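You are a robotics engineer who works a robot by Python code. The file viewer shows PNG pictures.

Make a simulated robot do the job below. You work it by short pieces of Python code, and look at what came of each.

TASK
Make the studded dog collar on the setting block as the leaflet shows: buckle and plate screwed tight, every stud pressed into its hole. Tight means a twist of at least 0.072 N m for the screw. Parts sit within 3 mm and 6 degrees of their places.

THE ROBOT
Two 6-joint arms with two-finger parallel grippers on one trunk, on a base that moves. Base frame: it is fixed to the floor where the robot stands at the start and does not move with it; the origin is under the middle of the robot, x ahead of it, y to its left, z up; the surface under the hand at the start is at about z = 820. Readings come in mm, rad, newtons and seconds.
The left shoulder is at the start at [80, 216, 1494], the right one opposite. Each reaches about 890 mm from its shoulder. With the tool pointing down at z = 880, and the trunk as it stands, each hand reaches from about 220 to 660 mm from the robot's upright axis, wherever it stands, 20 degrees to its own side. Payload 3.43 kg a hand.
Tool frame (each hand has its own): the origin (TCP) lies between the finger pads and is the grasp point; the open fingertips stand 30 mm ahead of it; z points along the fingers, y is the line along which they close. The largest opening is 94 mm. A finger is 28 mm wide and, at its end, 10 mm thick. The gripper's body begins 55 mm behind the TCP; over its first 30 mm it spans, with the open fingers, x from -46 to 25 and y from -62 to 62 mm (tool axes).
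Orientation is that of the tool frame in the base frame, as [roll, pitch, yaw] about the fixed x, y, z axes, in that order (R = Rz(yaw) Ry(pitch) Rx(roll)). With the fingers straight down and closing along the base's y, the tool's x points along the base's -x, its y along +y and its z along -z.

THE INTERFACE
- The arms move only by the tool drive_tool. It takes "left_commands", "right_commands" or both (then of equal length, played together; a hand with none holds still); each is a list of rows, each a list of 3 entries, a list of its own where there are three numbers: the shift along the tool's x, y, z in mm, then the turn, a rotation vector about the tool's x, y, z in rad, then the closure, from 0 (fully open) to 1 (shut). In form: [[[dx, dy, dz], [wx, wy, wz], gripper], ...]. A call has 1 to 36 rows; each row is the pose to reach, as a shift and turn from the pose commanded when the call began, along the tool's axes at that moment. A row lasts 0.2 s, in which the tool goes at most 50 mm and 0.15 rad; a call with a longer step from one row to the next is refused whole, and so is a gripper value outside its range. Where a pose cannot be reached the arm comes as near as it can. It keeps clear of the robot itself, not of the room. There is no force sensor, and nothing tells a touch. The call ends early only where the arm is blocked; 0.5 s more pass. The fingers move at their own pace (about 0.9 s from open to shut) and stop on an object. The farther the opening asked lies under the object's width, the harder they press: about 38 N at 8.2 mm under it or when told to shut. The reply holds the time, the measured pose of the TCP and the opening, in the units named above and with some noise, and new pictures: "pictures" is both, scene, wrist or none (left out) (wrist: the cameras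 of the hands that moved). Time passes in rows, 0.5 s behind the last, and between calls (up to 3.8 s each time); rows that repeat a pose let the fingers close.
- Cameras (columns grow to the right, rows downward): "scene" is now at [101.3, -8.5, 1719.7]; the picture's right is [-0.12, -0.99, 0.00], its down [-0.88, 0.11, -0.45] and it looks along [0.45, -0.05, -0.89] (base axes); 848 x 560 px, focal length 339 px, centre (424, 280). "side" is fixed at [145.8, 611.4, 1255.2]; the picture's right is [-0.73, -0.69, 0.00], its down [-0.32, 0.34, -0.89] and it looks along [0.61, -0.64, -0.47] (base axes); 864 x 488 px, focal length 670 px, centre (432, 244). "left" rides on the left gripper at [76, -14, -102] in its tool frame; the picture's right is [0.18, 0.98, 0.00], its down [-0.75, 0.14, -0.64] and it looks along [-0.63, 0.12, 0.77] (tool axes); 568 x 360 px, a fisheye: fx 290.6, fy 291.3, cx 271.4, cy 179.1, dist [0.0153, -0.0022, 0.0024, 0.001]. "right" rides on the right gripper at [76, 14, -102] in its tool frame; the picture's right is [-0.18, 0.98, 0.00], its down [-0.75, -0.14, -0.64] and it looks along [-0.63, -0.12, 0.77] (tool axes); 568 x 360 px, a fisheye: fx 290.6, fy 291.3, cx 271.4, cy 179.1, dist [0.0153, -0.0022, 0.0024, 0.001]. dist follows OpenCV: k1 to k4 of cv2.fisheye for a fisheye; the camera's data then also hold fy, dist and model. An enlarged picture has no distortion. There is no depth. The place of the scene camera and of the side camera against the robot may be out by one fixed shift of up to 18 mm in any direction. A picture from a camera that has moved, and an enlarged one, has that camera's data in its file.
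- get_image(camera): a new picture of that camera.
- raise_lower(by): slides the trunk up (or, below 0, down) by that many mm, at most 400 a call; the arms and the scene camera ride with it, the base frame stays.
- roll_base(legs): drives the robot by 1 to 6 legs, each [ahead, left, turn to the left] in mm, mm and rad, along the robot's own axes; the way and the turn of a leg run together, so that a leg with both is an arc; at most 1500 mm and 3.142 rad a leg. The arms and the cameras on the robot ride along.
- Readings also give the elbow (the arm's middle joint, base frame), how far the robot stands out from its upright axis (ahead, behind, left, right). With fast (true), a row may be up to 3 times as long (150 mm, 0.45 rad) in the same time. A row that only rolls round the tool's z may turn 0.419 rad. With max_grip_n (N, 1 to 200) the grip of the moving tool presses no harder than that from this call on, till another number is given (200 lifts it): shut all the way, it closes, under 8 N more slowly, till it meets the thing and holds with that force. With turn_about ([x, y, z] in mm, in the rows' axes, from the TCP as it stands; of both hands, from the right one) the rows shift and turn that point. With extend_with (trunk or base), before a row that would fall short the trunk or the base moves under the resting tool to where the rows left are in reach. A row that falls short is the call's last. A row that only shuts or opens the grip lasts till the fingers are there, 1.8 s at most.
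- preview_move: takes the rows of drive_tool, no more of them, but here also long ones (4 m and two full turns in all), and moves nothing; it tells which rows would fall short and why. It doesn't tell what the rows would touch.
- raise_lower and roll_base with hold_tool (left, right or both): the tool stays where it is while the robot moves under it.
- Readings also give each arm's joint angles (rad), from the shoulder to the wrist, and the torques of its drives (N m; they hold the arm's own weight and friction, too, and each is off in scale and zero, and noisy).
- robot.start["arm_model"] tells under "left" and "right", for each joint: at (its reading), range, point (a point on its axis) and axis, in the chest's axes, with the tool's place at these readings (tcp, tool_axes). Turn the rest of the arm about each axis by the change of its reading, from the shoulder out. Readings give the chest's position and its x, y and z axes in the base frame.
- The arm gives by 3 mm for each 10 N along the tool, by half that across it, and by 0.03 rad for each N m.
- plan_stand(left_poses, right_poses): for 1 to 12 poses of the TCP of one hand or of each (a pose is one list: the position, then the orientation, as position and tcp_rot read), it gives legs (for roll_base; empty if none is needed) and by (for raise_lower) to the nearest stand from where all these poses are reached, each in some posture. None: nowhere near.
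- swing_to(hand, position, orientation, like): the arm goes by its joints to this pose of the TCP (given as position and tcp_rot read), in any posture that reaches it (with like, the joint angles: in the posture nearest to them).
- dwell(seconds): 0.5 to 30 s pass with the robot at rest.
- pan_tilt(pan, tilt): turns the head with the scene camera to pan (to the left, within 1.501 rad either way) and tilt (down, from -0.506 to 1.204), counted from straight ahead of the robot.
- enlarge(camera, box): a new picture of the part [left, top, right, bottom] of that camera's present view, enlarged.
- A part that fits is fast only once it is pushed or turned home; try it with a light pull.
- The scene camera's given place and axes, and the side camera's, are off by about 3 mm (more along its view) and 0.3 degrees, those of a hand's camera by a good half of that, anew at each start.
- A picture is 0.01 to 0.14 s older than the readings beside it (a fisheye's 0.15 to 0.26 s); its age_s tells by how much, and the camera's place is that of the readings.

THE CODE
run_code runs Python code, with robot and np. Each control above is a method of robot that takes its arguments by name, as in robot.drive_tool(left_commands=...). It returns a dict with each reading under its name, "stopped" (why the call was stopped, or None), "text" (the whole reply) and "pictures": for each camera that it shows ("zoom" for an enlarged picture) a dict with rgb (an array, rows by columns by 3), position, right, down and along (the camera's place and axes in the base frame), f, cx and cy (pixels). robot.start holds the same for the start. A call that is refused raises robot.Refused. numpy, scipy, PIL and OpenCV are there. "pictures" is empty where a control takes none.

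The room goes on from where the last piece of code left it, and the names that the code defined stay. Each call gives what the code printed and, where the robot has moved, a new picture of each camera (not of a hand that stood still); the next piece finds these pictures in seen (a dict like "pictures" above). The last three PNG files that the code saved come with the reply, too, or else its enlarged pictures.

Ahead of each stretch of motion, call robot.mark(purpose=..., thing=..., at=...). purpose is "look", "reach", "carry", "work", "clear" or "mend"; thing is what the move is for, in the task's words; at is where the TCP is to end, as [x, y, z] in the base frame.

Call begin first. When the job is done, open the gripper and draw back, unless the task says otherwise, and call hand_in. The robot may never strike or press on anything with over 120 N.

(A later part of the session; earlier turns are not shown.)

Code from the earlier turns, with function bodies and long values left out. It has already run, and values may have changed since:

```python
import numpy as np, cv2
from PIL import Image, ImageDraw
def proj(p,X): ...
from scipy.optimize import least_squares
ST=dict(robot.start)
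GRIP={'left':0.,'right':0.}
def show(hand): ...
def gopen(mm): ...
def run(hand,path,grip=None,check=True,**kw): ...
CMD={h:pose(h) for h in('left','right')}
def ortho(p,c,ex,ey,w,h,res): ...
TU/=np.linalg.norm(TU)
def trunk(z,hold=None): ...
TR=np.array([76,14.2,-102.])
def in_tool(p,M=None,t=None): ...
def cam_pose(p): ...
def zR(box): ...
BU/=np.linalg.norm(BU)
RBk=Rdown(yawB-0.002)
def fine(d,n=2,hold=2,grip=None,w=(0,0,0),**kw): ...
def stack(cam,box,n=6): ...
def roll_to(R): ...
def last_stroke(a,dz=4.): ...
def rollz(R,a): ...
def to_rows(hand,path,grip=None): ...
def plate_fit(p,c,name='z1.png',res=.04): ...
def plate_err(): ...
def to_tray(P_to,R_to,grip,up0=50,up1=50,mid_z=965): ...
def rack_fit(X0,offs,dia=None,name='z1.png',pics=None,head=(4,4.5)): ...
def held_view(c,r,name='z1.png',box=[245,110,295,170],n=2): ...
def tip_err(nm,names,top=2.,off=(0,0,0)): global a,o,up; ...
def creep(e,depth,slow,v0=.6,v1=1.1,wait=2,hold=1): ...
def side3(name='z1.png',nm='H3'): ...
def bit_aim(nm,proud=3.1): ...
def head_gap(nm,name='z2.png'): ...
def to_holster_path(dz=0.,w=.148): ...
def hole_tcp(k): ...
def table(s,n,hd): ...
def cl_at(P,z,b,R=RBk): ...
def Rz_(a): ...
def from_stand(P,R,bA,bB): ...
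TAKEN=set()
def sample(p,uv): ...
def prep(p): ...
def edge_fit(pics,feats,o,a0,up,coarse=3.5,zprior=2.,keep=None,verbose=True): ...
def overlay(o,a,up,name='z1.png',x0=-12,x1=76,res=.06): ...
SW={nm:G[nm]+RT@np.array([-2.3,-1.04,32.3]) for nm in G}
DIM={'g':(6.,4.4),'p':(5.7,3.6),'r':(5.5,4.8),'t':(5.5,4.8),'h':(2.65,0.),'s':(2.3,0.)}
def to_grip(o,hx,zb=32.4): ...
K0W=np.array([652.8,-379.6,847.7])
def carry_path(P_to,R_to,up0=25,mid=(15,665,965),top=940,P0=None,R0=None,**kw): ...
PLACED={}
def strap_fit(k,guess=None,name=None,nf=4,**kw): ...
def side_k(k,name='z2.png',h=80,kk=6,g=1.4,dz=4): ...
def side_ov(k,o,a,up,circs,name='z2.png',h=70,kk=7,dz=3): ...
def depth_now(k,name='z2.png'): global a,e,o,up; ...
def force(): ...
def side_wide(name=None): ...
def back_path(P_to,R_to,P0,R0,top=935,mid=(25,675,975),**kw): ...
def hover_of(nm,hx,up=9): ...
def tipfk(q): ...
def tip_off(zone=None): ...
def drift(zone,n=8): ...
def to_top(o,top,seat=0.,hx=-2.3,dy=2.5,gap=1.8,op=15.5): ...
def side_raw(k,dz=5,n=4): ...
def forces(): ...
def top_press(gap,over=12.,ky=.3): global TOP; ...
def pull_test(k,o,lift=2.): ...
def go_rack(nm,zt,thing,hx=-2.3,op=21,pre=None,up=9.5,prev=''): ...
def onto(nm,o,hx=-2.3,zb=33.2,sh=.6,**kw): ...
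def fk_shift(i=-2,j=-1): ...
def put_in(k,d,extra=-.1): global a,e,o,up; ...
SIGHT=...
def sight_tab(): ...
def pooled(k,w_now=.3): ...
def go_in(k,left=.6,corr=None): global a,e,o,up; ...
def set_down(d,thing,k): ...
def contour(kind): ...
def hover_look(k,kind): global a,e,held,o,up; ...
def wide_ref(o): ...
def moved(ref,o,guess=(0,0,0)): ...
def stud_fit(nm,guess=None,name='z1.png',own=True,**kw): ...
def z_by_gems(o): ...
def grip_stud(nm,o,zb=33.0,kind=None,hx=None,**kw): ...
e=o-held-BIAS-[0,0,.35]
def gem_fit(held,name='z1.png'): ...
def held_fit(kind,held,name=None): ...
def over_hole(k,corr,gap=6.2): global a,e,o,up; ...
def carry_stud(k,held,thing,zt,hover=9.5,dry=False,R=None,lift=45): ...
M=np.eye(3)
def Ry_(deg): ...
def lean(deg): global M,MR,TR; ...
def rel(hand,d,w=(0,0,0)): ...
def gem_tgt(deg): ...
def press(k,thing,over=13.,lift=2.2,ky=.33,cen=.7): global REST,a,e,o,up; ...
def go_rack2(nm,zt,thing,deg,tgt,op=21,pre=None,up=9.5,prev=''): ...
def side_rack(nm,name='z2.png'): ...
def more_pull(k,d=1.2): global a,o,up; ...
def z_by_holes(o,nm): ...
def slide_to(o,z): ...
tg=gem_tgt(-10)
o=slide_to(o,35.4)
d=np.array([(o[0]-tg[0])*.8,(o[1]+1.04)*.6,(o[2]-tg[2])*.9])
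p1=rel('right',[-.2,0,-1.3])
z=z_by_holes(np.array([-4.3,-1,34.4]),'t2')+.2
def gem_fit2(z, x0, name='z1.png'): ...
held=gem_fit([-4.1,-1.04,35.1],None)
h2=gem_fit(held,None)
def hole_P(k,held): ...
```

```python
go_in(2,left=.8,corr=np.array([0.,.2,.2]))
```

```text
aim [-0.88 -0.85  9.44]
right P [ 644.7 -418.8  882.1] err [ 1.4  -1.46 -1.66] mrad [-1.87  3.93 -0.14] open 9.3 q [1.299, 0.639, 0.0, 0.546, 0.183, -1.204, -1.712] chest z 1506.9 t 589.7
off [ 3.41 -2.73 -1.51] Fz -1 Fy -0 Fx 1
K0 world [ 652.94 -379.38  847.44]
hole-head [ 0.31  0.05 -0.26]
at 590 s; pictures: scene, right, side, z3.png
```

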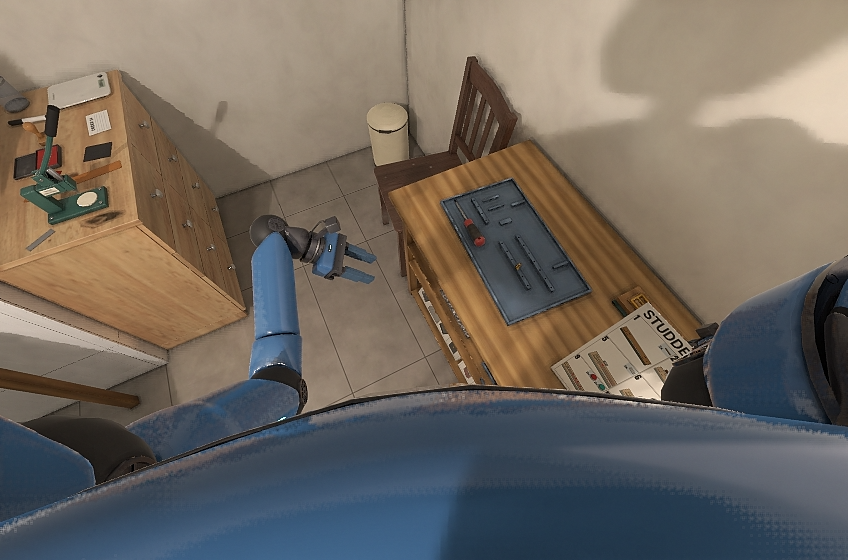

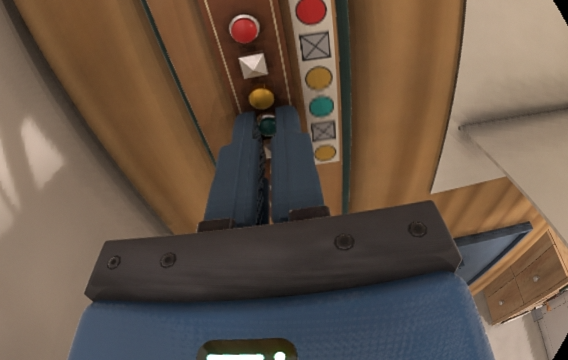

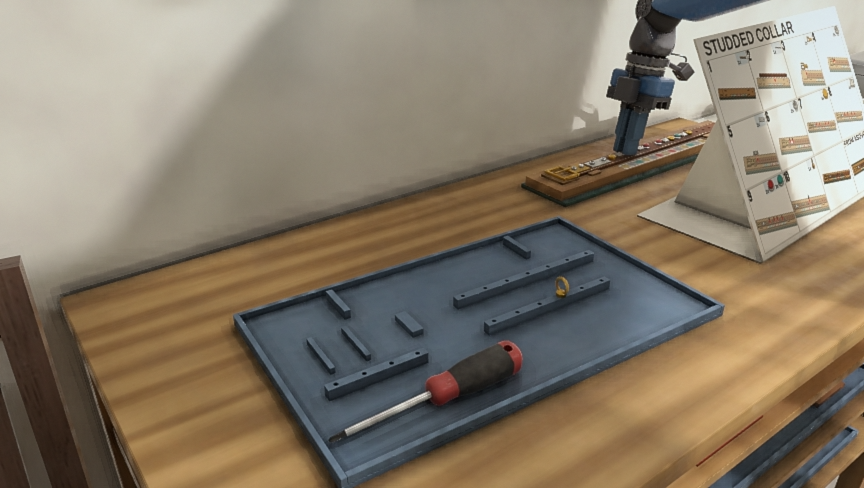

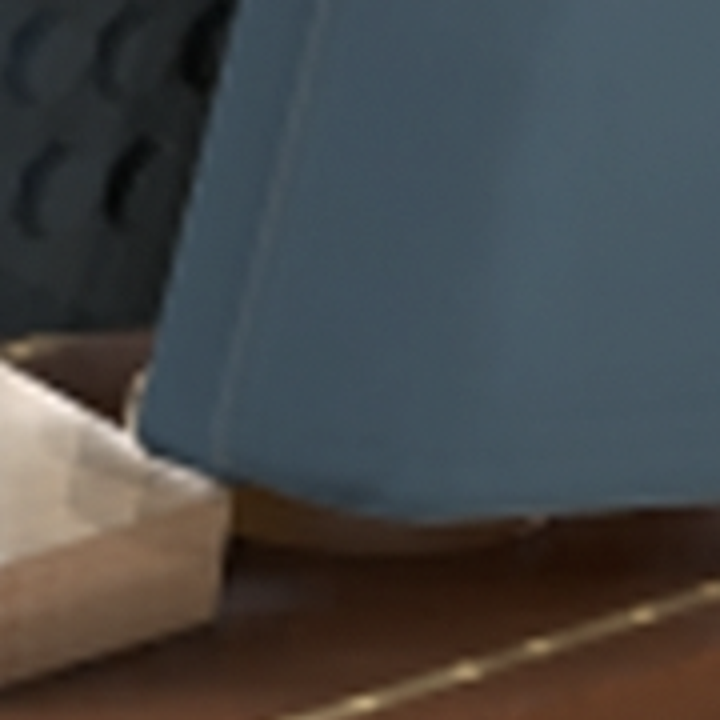

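```python
SIGHT.append((2,tuple(CMD['right'][0]),tuple(o)))
press(2,'teal gem stud',ky=.31,lift=2.3)
```

```text
right P [ 644.4 -418.8  881.9] err [ 5.14 -1.96 11.14] mrad [-5.14 -8.68 -1.41] open 9.3 q [1.3, 0.672, 0.0, 0.469, 0.188, -1.157, -1.724] chest z 1508.2 t 590.8
press Fz 22 Fy 2 Fx -3
K0 world [ 654.2  -379.13  848.68]
pressed: strap in hand [-3.66 -1.06 34.82]
right P [ 646.1 -417.1  884.1] err [ 2.88  0.45 -1.79] mrad [-6.33  1.72 -0.66] open 9.3 q [1.299, 0.632, 0.0, 0.567, 0.182, -1.218, -1.709] chest z 1506.9 t 592.0
pull 2.1 Fz -1 Fy 0 Fx 2
K0 world [ 653.96 -377.49  850.82]
pulled: strap in hand [-3.75 -1.13 34.86]
at 592 s; pictures: scene, side, z3.png
```

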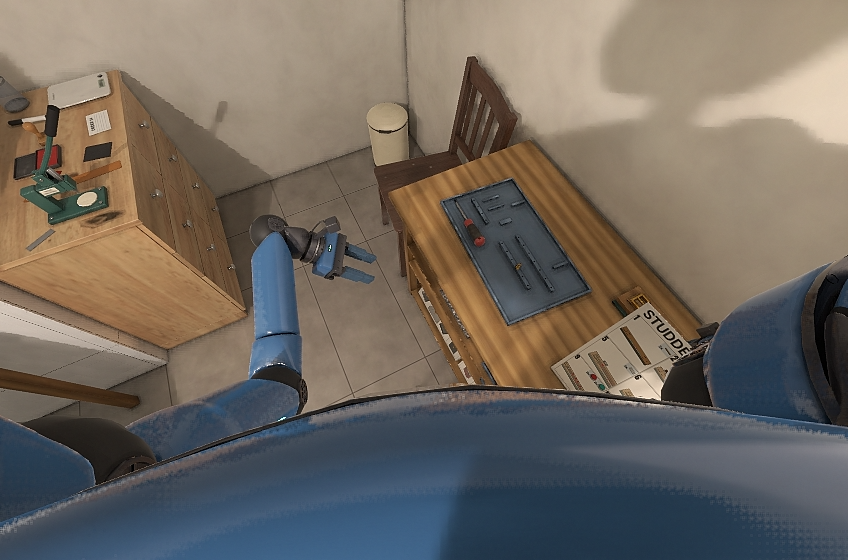

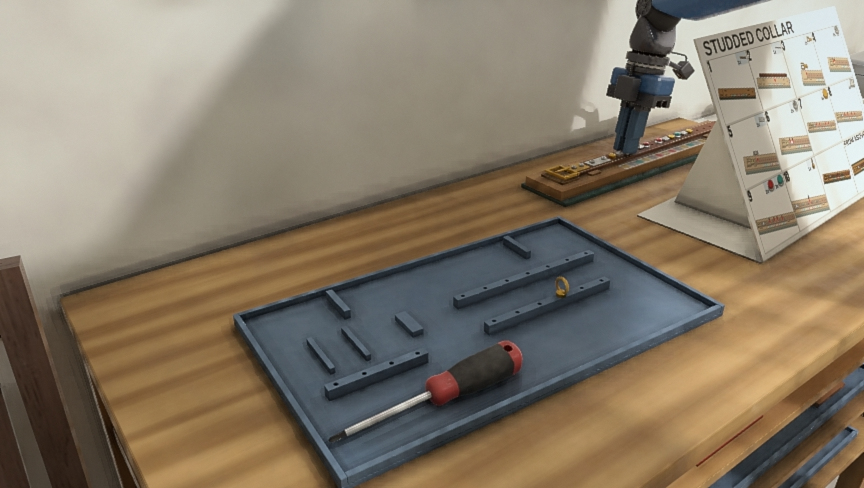

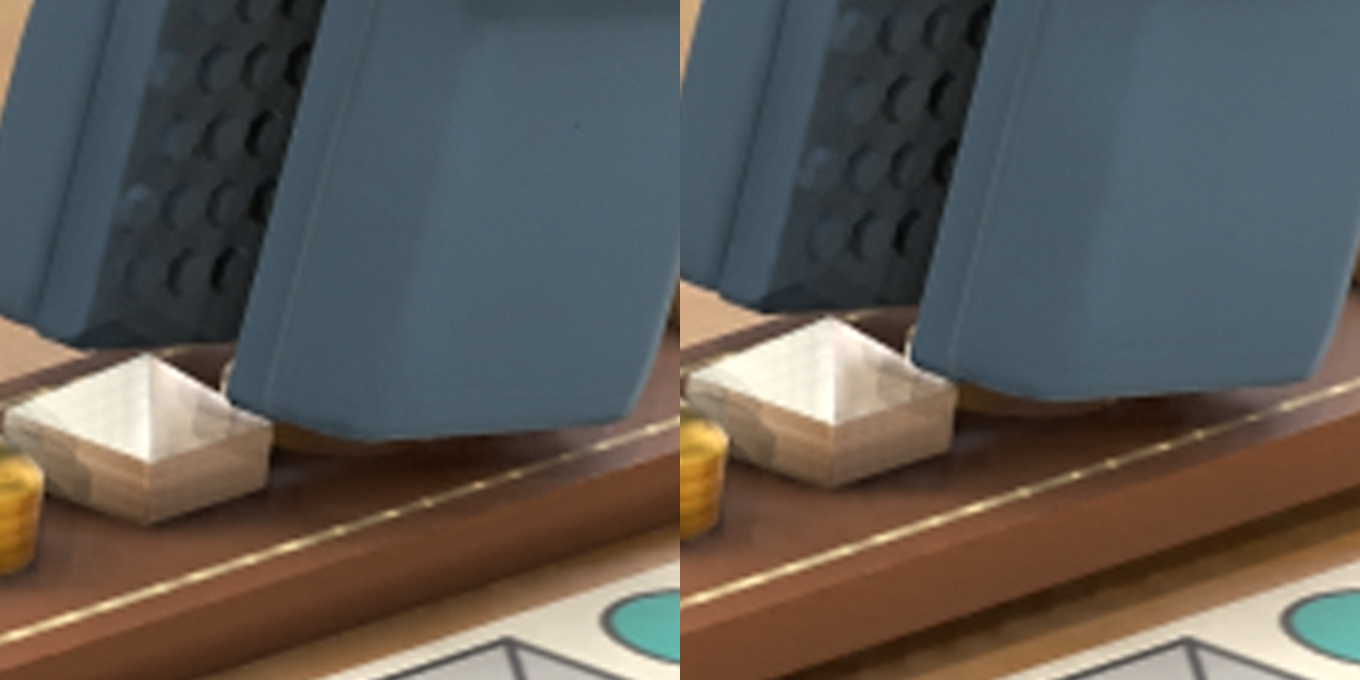

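```python
PLACED['K2']='B'
set_down([0,0,2.0],'teal gem stud',2)
o,a,up=strap_fit(2,guess=o+[0,0,.5],coarse=2,zprior=4); SIGHT.append((2,tuple(CMD['right'][0]),tuple(o))); print(sight_tab()[-1])
zs=stack('side',[530,140,640,202],2); Image.fromarray(np.clip(zs['rgb']*1.5,0,255).astype(np.uint8)).save('z3.png')
assert abs(sight_tab()[-1][3]-.3)<1.8
TOFF=np.array([-2.,3.6,0.]); tg=np.array([-2.3,-1.04,36.8])
go_rack2('ring',1509,'ring stud',0,tg,op=34,up=12)
DIM['q']=(6.,4.2)
_contour3=contour
def contour(kind):
    if kind=='q':
        t=np.radians(np.linspace(-65,65,26)); n=np.c_[np.cos(t),np.sin(t),0*t]; return n*6+[0,0,4.7],n
    return _contour3(kind)
def ring_fit(guess=None,name='z1.png',**kw):
    pics=[zR([215,0,320,105]),zR([225,65,325,165])]; P,R=cam_pose(pics[0]); up=R.T@[0,0,1.]
    o=R.T@(SW['ring']-P) if guess is None else guess
    o,a=edge_fit(pics,[('q',0),('H',32),('H',64)],o,R.T@TU,up,**kw); print('world',P+R@o)
    if name: overlay(o,a,up,name,x0=-22,x1=70)
    return o,a,up
o,a,up=ring_fit(); side_rack('ring')
```

```text
right P [ 646.3 -418.8  882.6] err [ 3.08 -1.25 -1.29] mrad [-3.38  1.2  -0.66] open 18.6 q [1.3, 0.641, 0.0, 0.545, 0.182, -1.206, -1.714] chest z 1506.9 t 593.2
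Fz 1 Fy -0 Fx 1
fit [(('G', 18), 66, 0.0), (('P', 36), 60, 0.05), (('B', 54), 32, -0.0)] mad 0.026 turn [-1.2  0.4] o [-3.85 -0.55 35.96]
K0 world [ 653.31 -379.36  848.37]
[ 2.   -0.81  2.29 -0.23]
19 rows, clearance 19 ik 0.0 elbow 0.66
right P [477.6  29.7 885.4] err [ 2.54 -1.   -1.4 ] mrad [-2.76  1.32  3.23] open 34.4 q [0.258, 0.459, 0.0, 0.881, 0.0, -1.344, -0.531] chest z 1506.9 t 597.5
fit [(('q', 0), 26, -0.05), (('H', 32), 64, -0.03), (('H', 64), 39, -0.03)] mad 0.027 turn [ 3.6 -0.4] o [-2.78 -1.33 48.02]
world [479.88  32.57 838.55]
at 598 s; pictures: scene, right, side, z3.png, z1.png, z2.png
```

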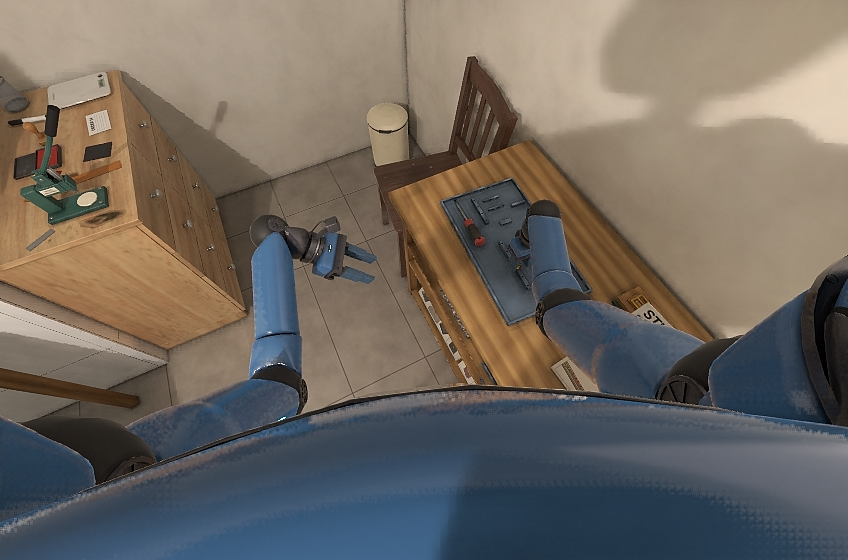

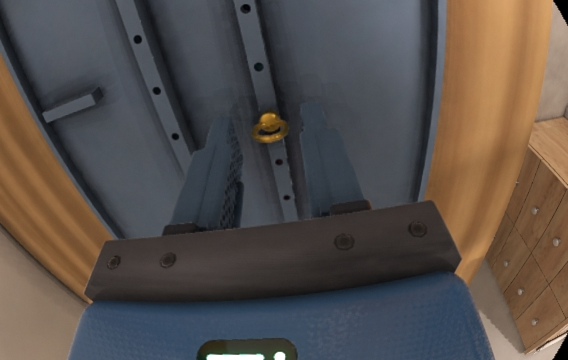

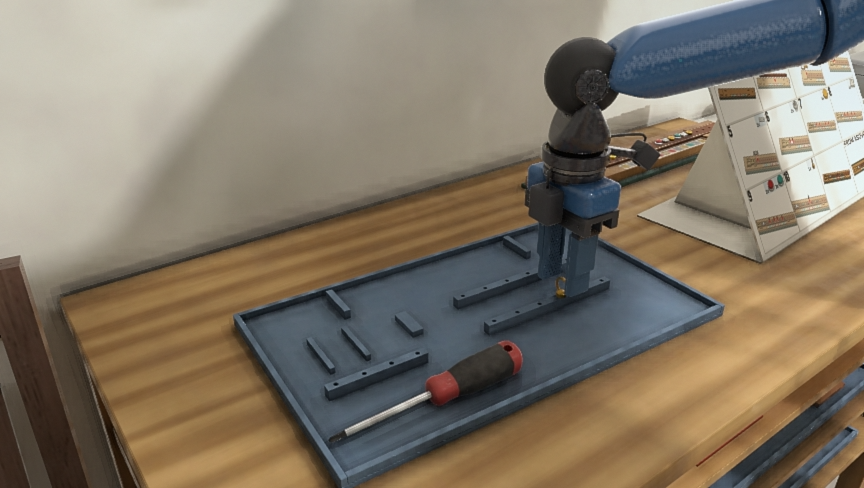

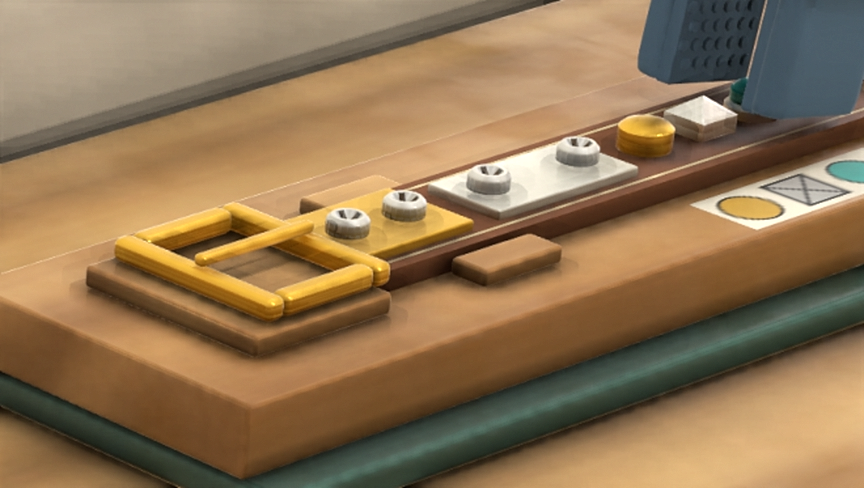

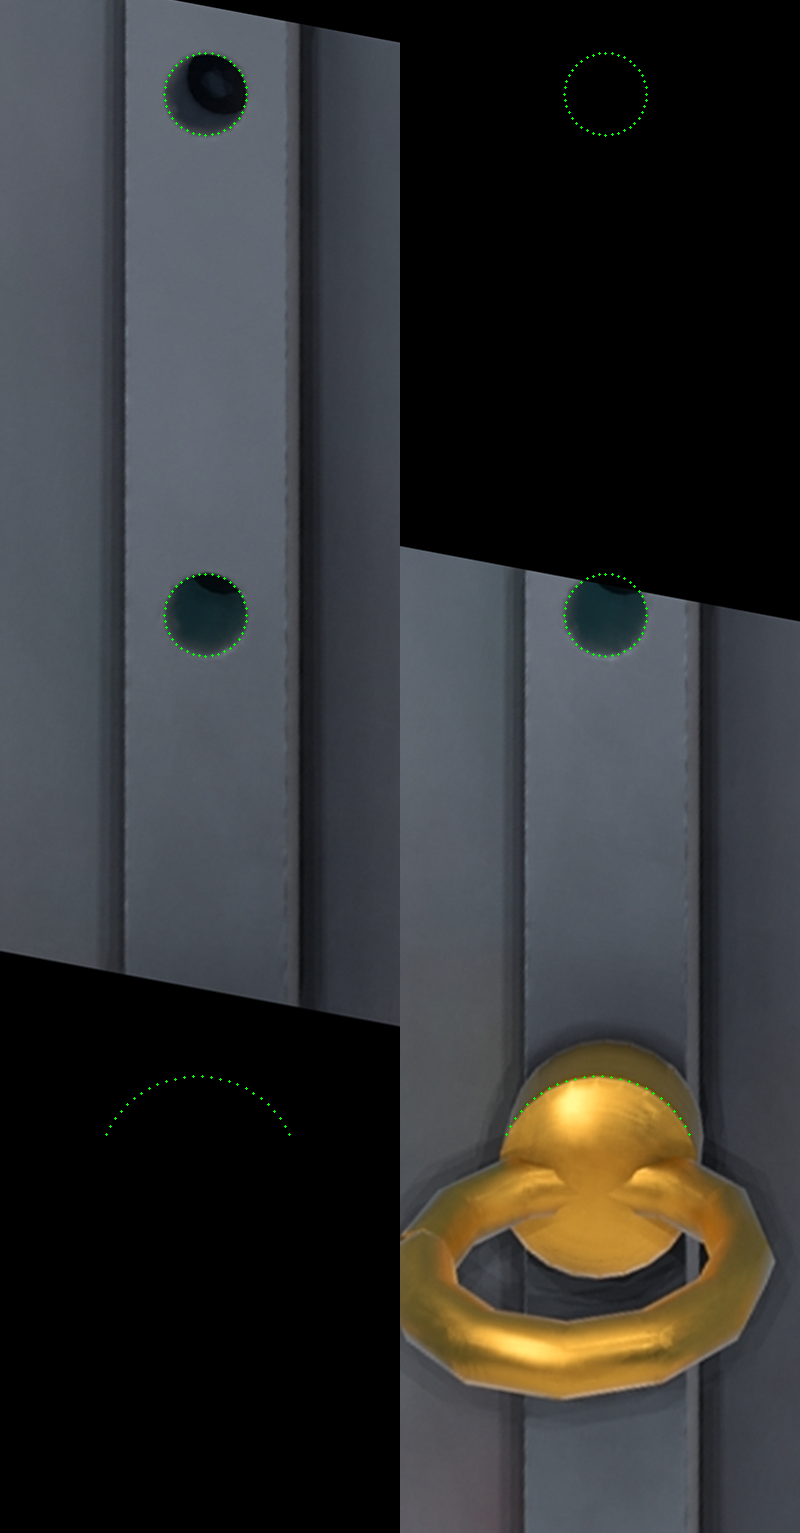

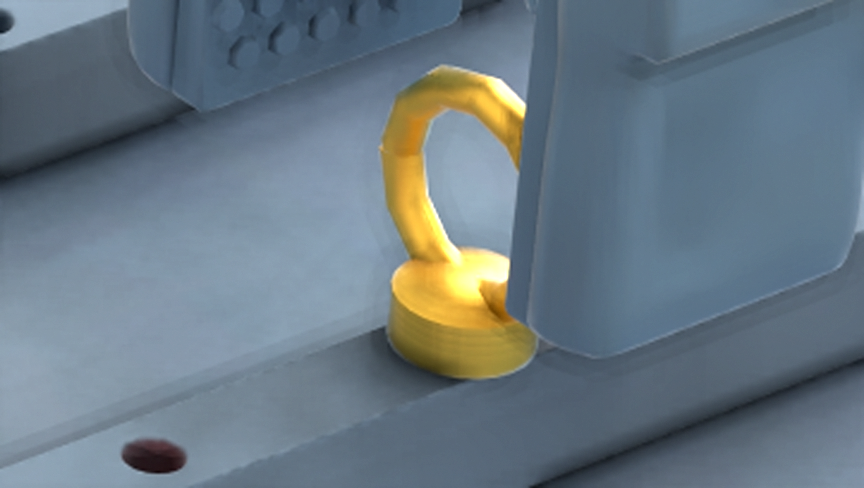

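```python
dd=o-tg; fine(dd,n=3,hold=2)
o,a,up=ring_fit(guess=tg,name=None,coarse=2.5); side_rack('ring')
```

```text
right P [478.1  29.7 875.7] err [ 2.64 -1.39  0.12] mrad [-2.76  1.32  3.23] open 34.4 q [0.258, 0.482, 0.0, 0.808, 0.0, -1.292, -0.531] chest z 1506.9 t 598.6
[0.49, 14.96, 1.61, 7.7, -0.07, -0.18, -0.06]
fit [(('q', 0), 25, -0.05), (('H', 32), 80, -0.0), (('H', 64), 40, -0.02)] mad 0.027 turn [ 3.3 -0.4] o [-1.66 -0.63 36.95]
world [479.47  31.26 838.41]
at 599 s; pictures: scene, right, side, z2.png
```

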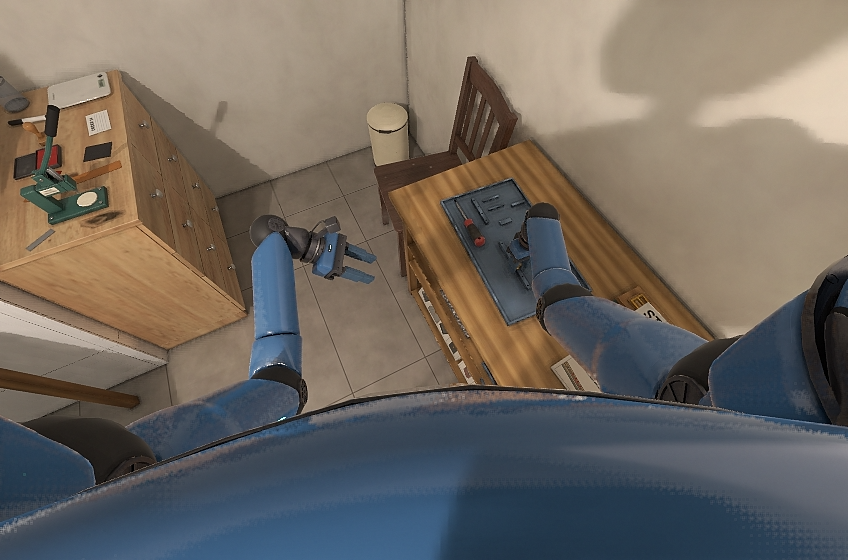

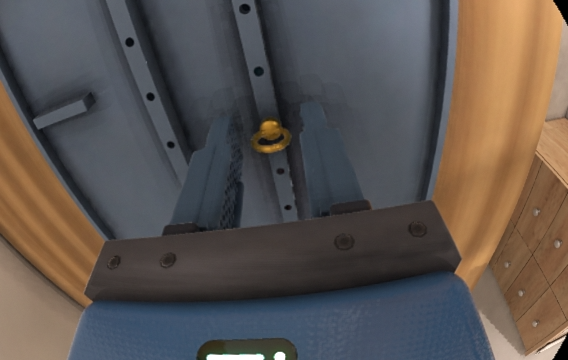

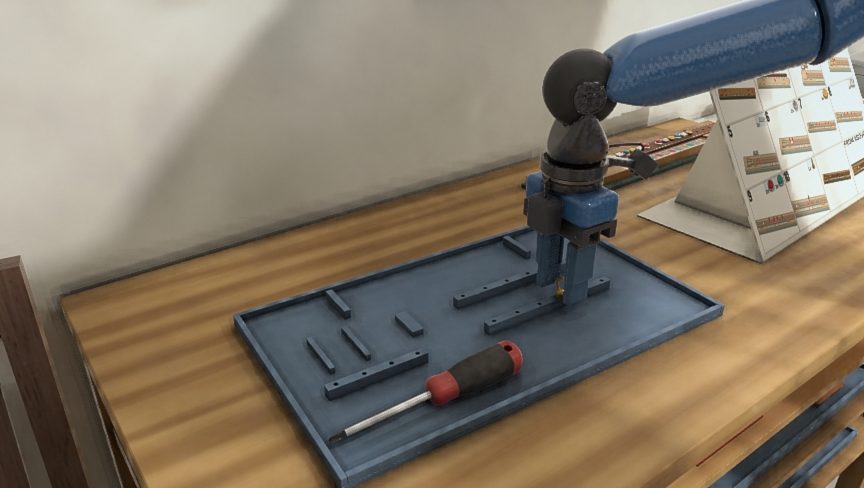

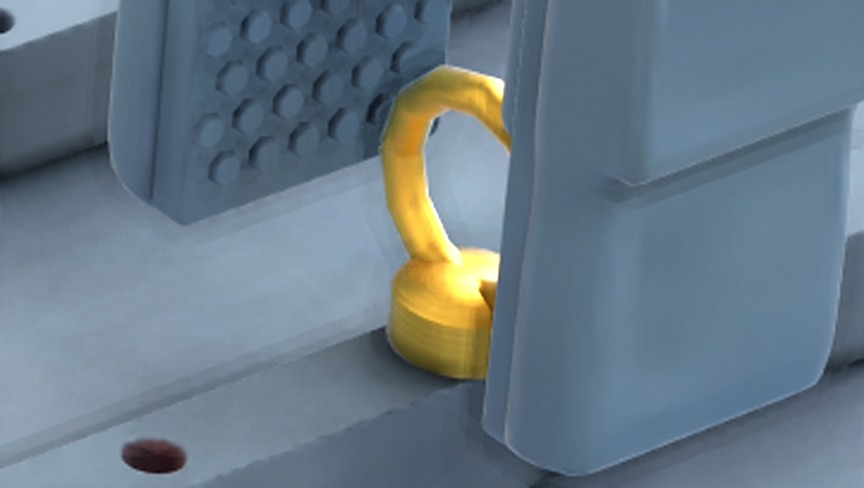

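```python
run('right',[rel('right',[0,.2,0])],gopen(26)) if False else None
run('right',[CMD['right']],1.); show('right')
def ring_view(h,name='z1.png'):
    p=stack('right',[240,105,305,170],2); q=prep(p); h=np.array(h,float); t=np.radians(np.linspace(-62,62,24)); Nw=np.c_[np.cos(t),np.sin(t),0*t]
    for w in(.9,.4,.25):
        X=h+Nw*6-[0,0,4.7]; s=np.arange(-w,w+.001,.02); Y=X[:,None]+s[None,:,None]*Nw[:,None]
        g=np.linalg.norm(sample(q,proj(q,Y+.08*Nw[:,None]))-sample(q,proj(q,Y-.08*Nw[:,None])),axis=-1); r=s[g.argmax(1)]
        f=least_squares(lambda d:(r-Nw[:,:2]@d)/.08,[0,0],loss='soft_l1'); h[:2]+=f.x
    print('held',h,'mad',np.median(abs(f.fun))*.08)
    if name:
        im=np.clip(ortho(q,h-[6,0,4.7],np.array([0,1.,0]),np.array([-1.,0,0]),800,800,.04)*1.3,0,255).astype(np.uint8).copy()
        for u in np.linspace(0,2*np.pi,48): cv2.circle(im,(int(400+6*np.sin(u)/.04),int(250-6*np.cos(u)/.04)),1,(0,255,0),-1)
        Image.fromarray(im).save(name)
    return h
o2,a,up=ring_fit(guess=o,name=None,coarse=1.5)
held=ring_view(o2); side_rack('ring')
```

```text
right P [478.   29.9 875.3] err [ 2.54 -1.19 -0.28] mrad [-2.24  3.27 -5.77] open 20.2 q [0.257, 0.483, 0.0, 0.805, 0.0, -1.29, -0.522] chest z 1506.9 t 599.4
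fit [(('q', 0), 18, -0.16), (('H', 32), 79, -0.01), (('H', 64), 40, -0.04)] mad 0.042 turn [ 1.  -0.3] o [-1.5  -0.79 36.89]
world [479.32  32.56 837.29]
held [-1.68 -1.24 36.89] mad 0.0466148766551883
at 599 s; pictures: scene, right, side, z1.png, z2.png
```

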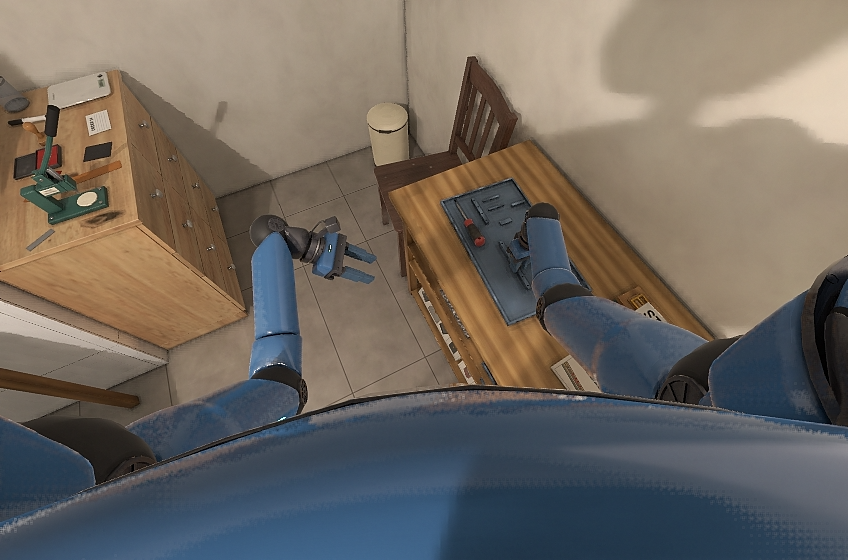

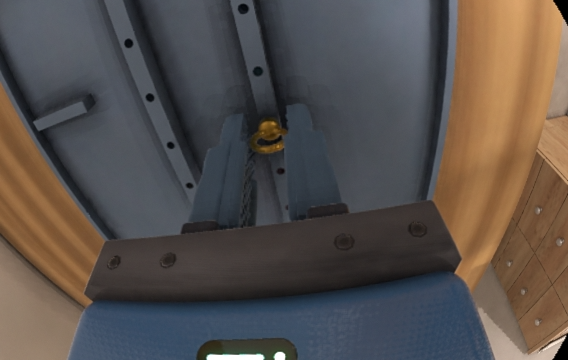

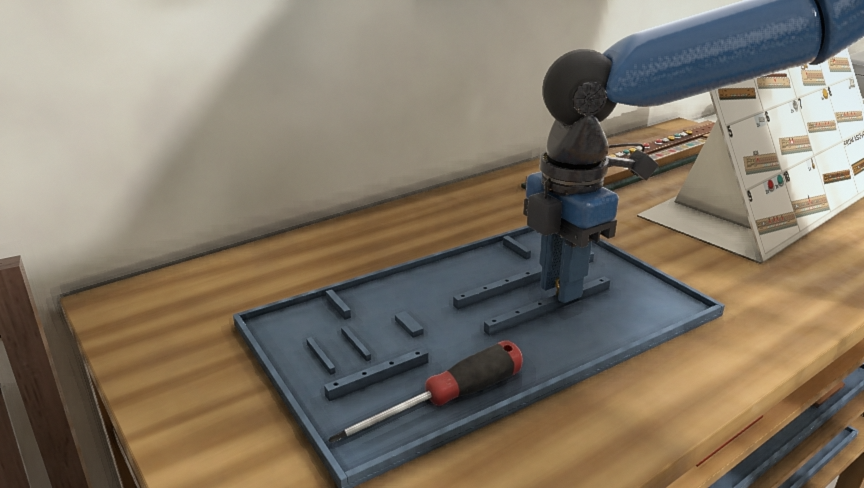

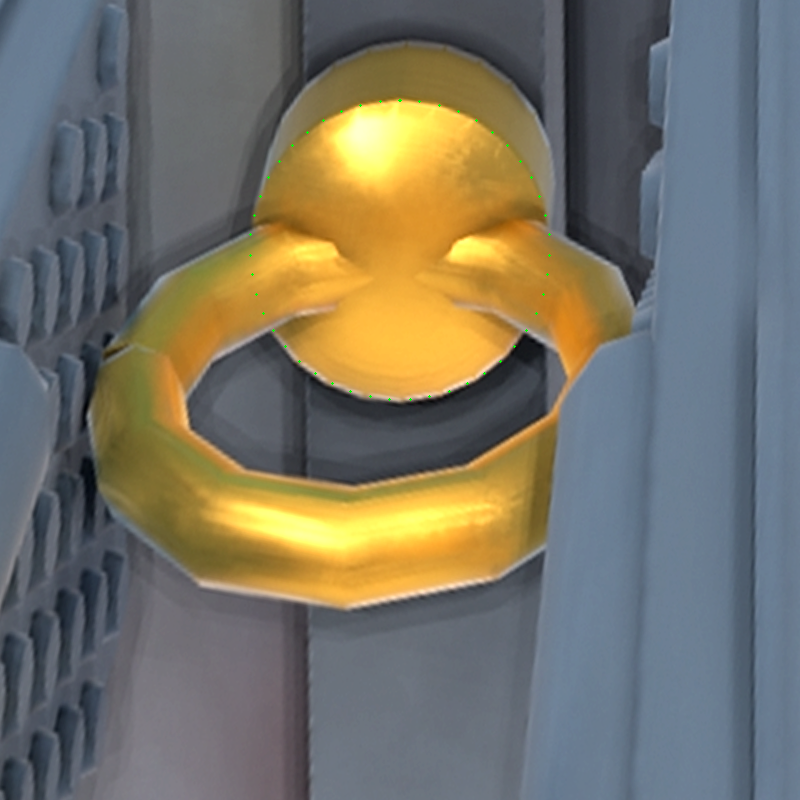

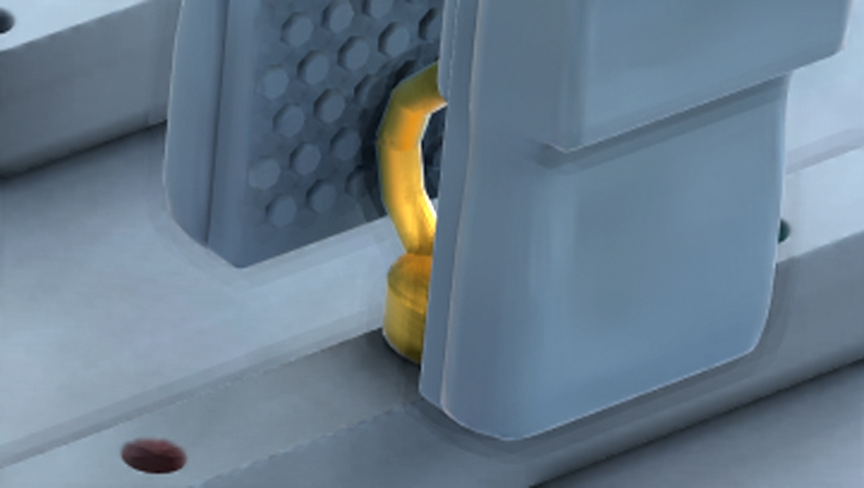

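```python
TAKEN.add('ring')
zs=stack('side',[780,158,864,222],4); Image.fromarray(zs['rgb']).save('z2.png')
_held_fit2=held_fit
def held_fit(kind,held,name=None): return ring_view(held,name) if kind=='q' else _held_fit2(kind,held,name)
def hole_P(k,held): return K0W+18*k*BU-RBk@held+RBk@np.array([-.7,2.6,.2])
carry_stud(6,held,'ring stud',1509,hover=11,lift=45); hover_look(6,'q')
```

```text
20 rows, clearance 22 ik 0.0 elbow 0.67
right P [ 632.2 -486.7  895.7] err [ 2.09 -0.45  0.31] mrad [-3.86  1.11 -4.77] open 20.2 q [1.365, 0.609, 0.0, 0.654, -0.003, -1.264, -1.709] chest z 1506.9 t 604.0
off [ 3.86 -2.13 -1.33]
fit [(('B', 18), 64, 0.02), (('P', 36), 54, 0.05), (('G', 54), 40, -0.03)] mad 0.025 turn [-0.7  0.1] o [-1.69 -1.86 48.3 ]
K0 world [ 652.38 -379.67  847.17]
held [-1.7  -1.22 36.89] mad 0.030362322131692467
hole-head [-0.04 -0.66 11.4 ]
[[ 2.   -0.81  2.29 -0.23]
 [ 6.   -0.7   1.98  0.6 ]] pooled [-0.4   0.25 -0.31]
at 604 s; pictures: scene, right, side, z2.png, z1.png, z3.png
```

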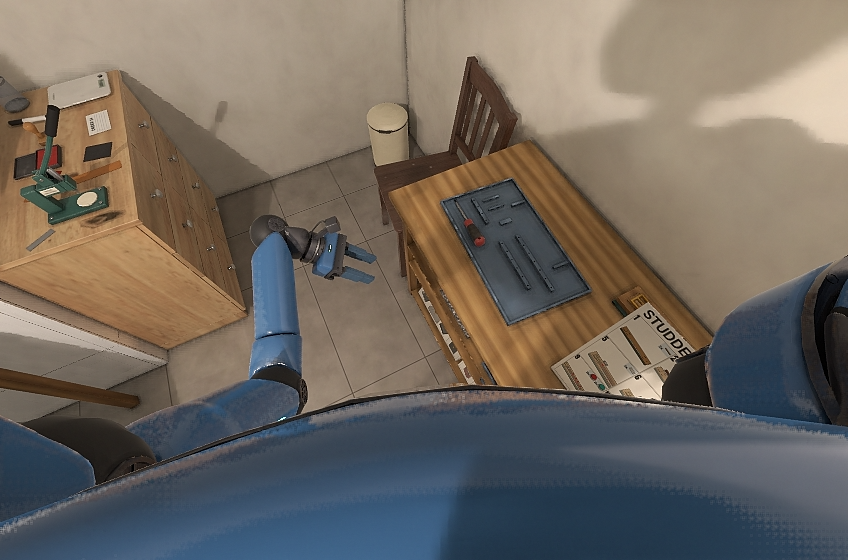

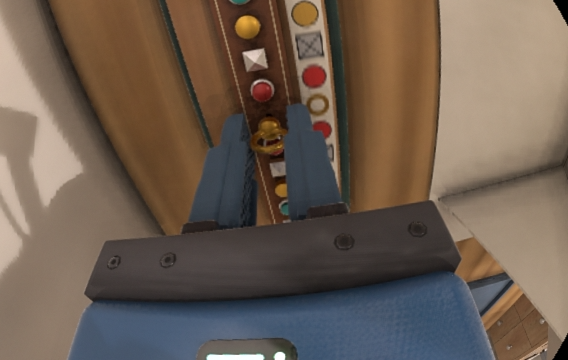

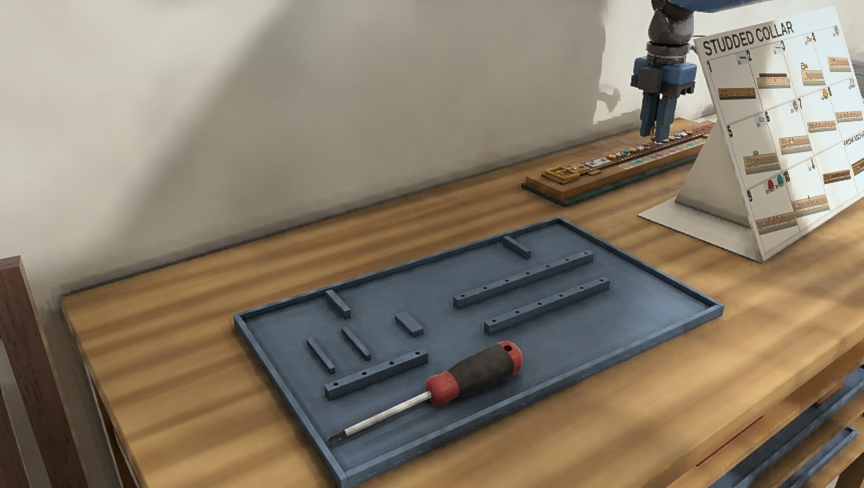

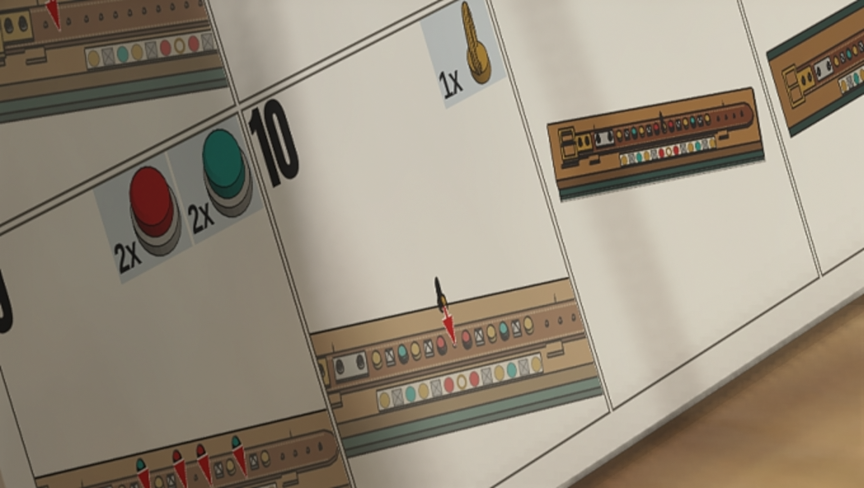

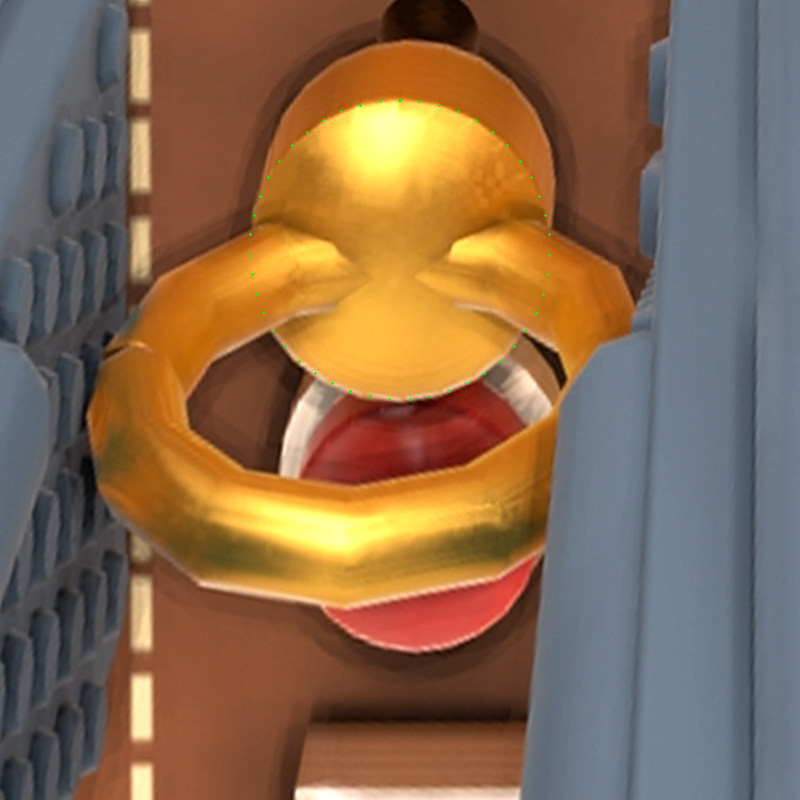

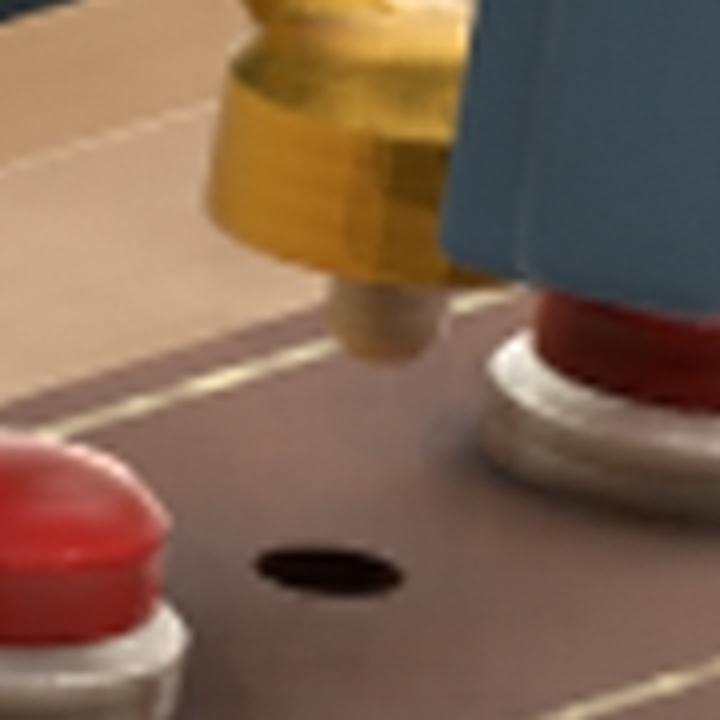

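```python
go_in(6,left=.6,corr=np.array([-.15,.1,-.2]))
```

```text
aim [-0.19 -0.56 11.2 ]
right P [ 631.9 -486.6  885. ] err [ 1.21 -0.43  0.21] mrad [-5.62  2.63 -4.77] open 20.2 q [1.363, 0.646, 0.0, 0.553, -0.005, -1.201, -1.705] chest z 1506.9 t 605.8
off [ 3.54 -2.47 -2.56] Fz -0 Fy 0 Fx 1
K0 world [ 651.98 -381.44  846.48]
hole-head [0.81 0.29 2.28]
at 606 s; pictures: scene, right, side, z3.png
```

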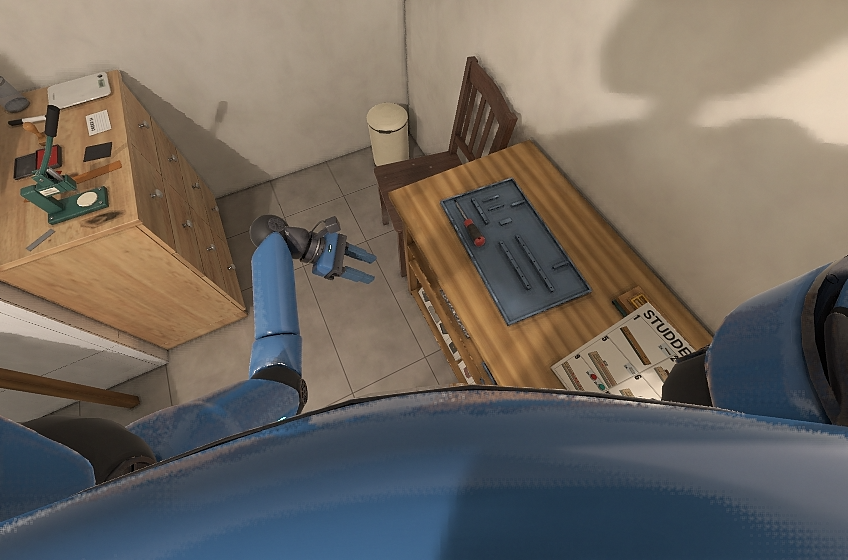

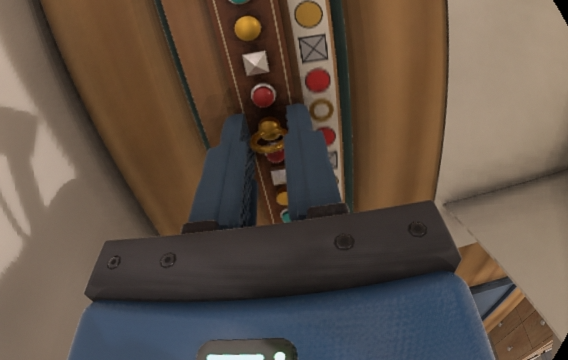

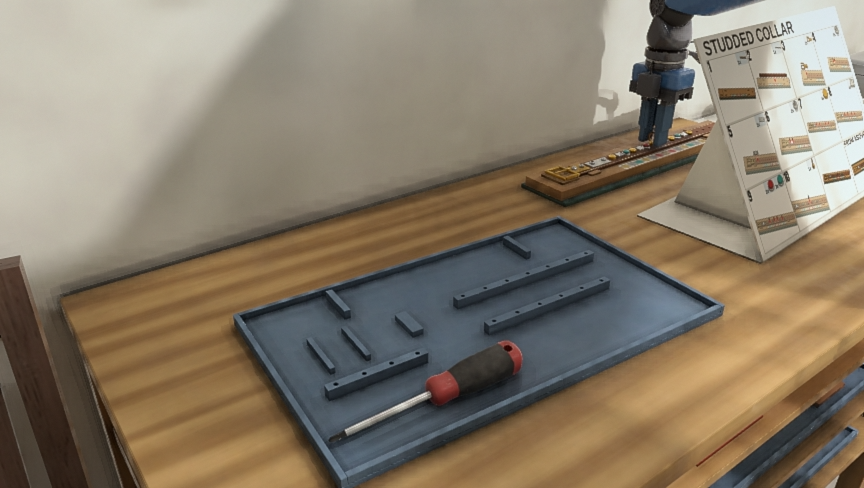

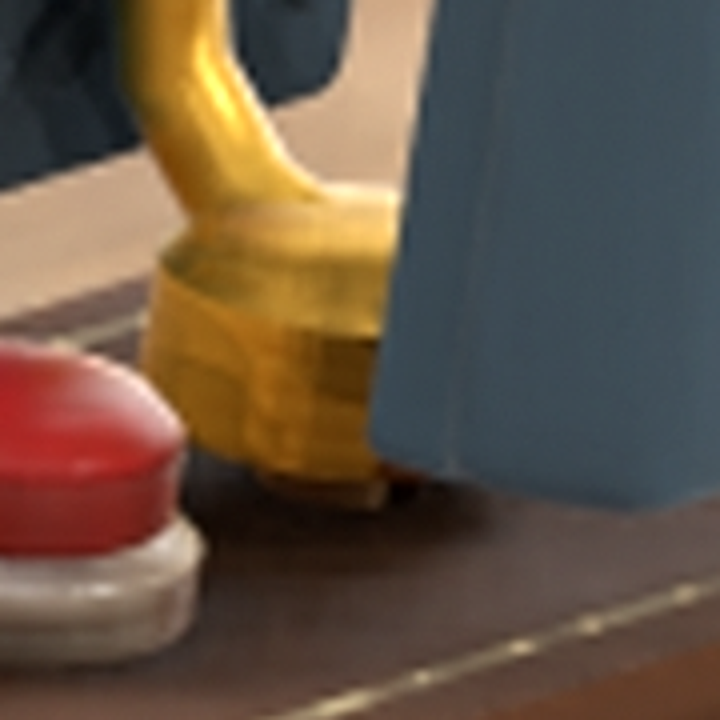

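```python
e[2]-=.5
press(6,'ring stud',ky=.32,lift=2.2)
```

```text
right P [ 633.  -487.3  881.1] err [ 6.7  -1.34 11.09] mrad [ -6.98 -10.52  -3.74] open 20.6 q [1.365, 0.686, 0.0, 0.452, -0.003, -1.129, -1.709] chest z 1507.6 t 606.8
press Fz 21 Fy 1 Fx -1
K0 world [ 652.1  -380.64  846.33]
pressed: strap in hand [-1.56 -0.96 35.75]
right P [ 633.6 -487.4  883.6] err [ 3.2  -0.71 -0.01] mrad [-4.82  1.47 -1.77] open 20.2 q [1.365, 0.651, 0.0, 0.536, -0.007, -1.185, -1.707] chest z 1507.3 t 608.1
pull 0.6 Fz -1 Fy 0 Fx 0
K0 world [ 650.98 -380.04  848.79]
pulled: strap in hand [-1.71 -0.99 33.85]
at 608 s; pictures: scene, right, side, z3.png
```

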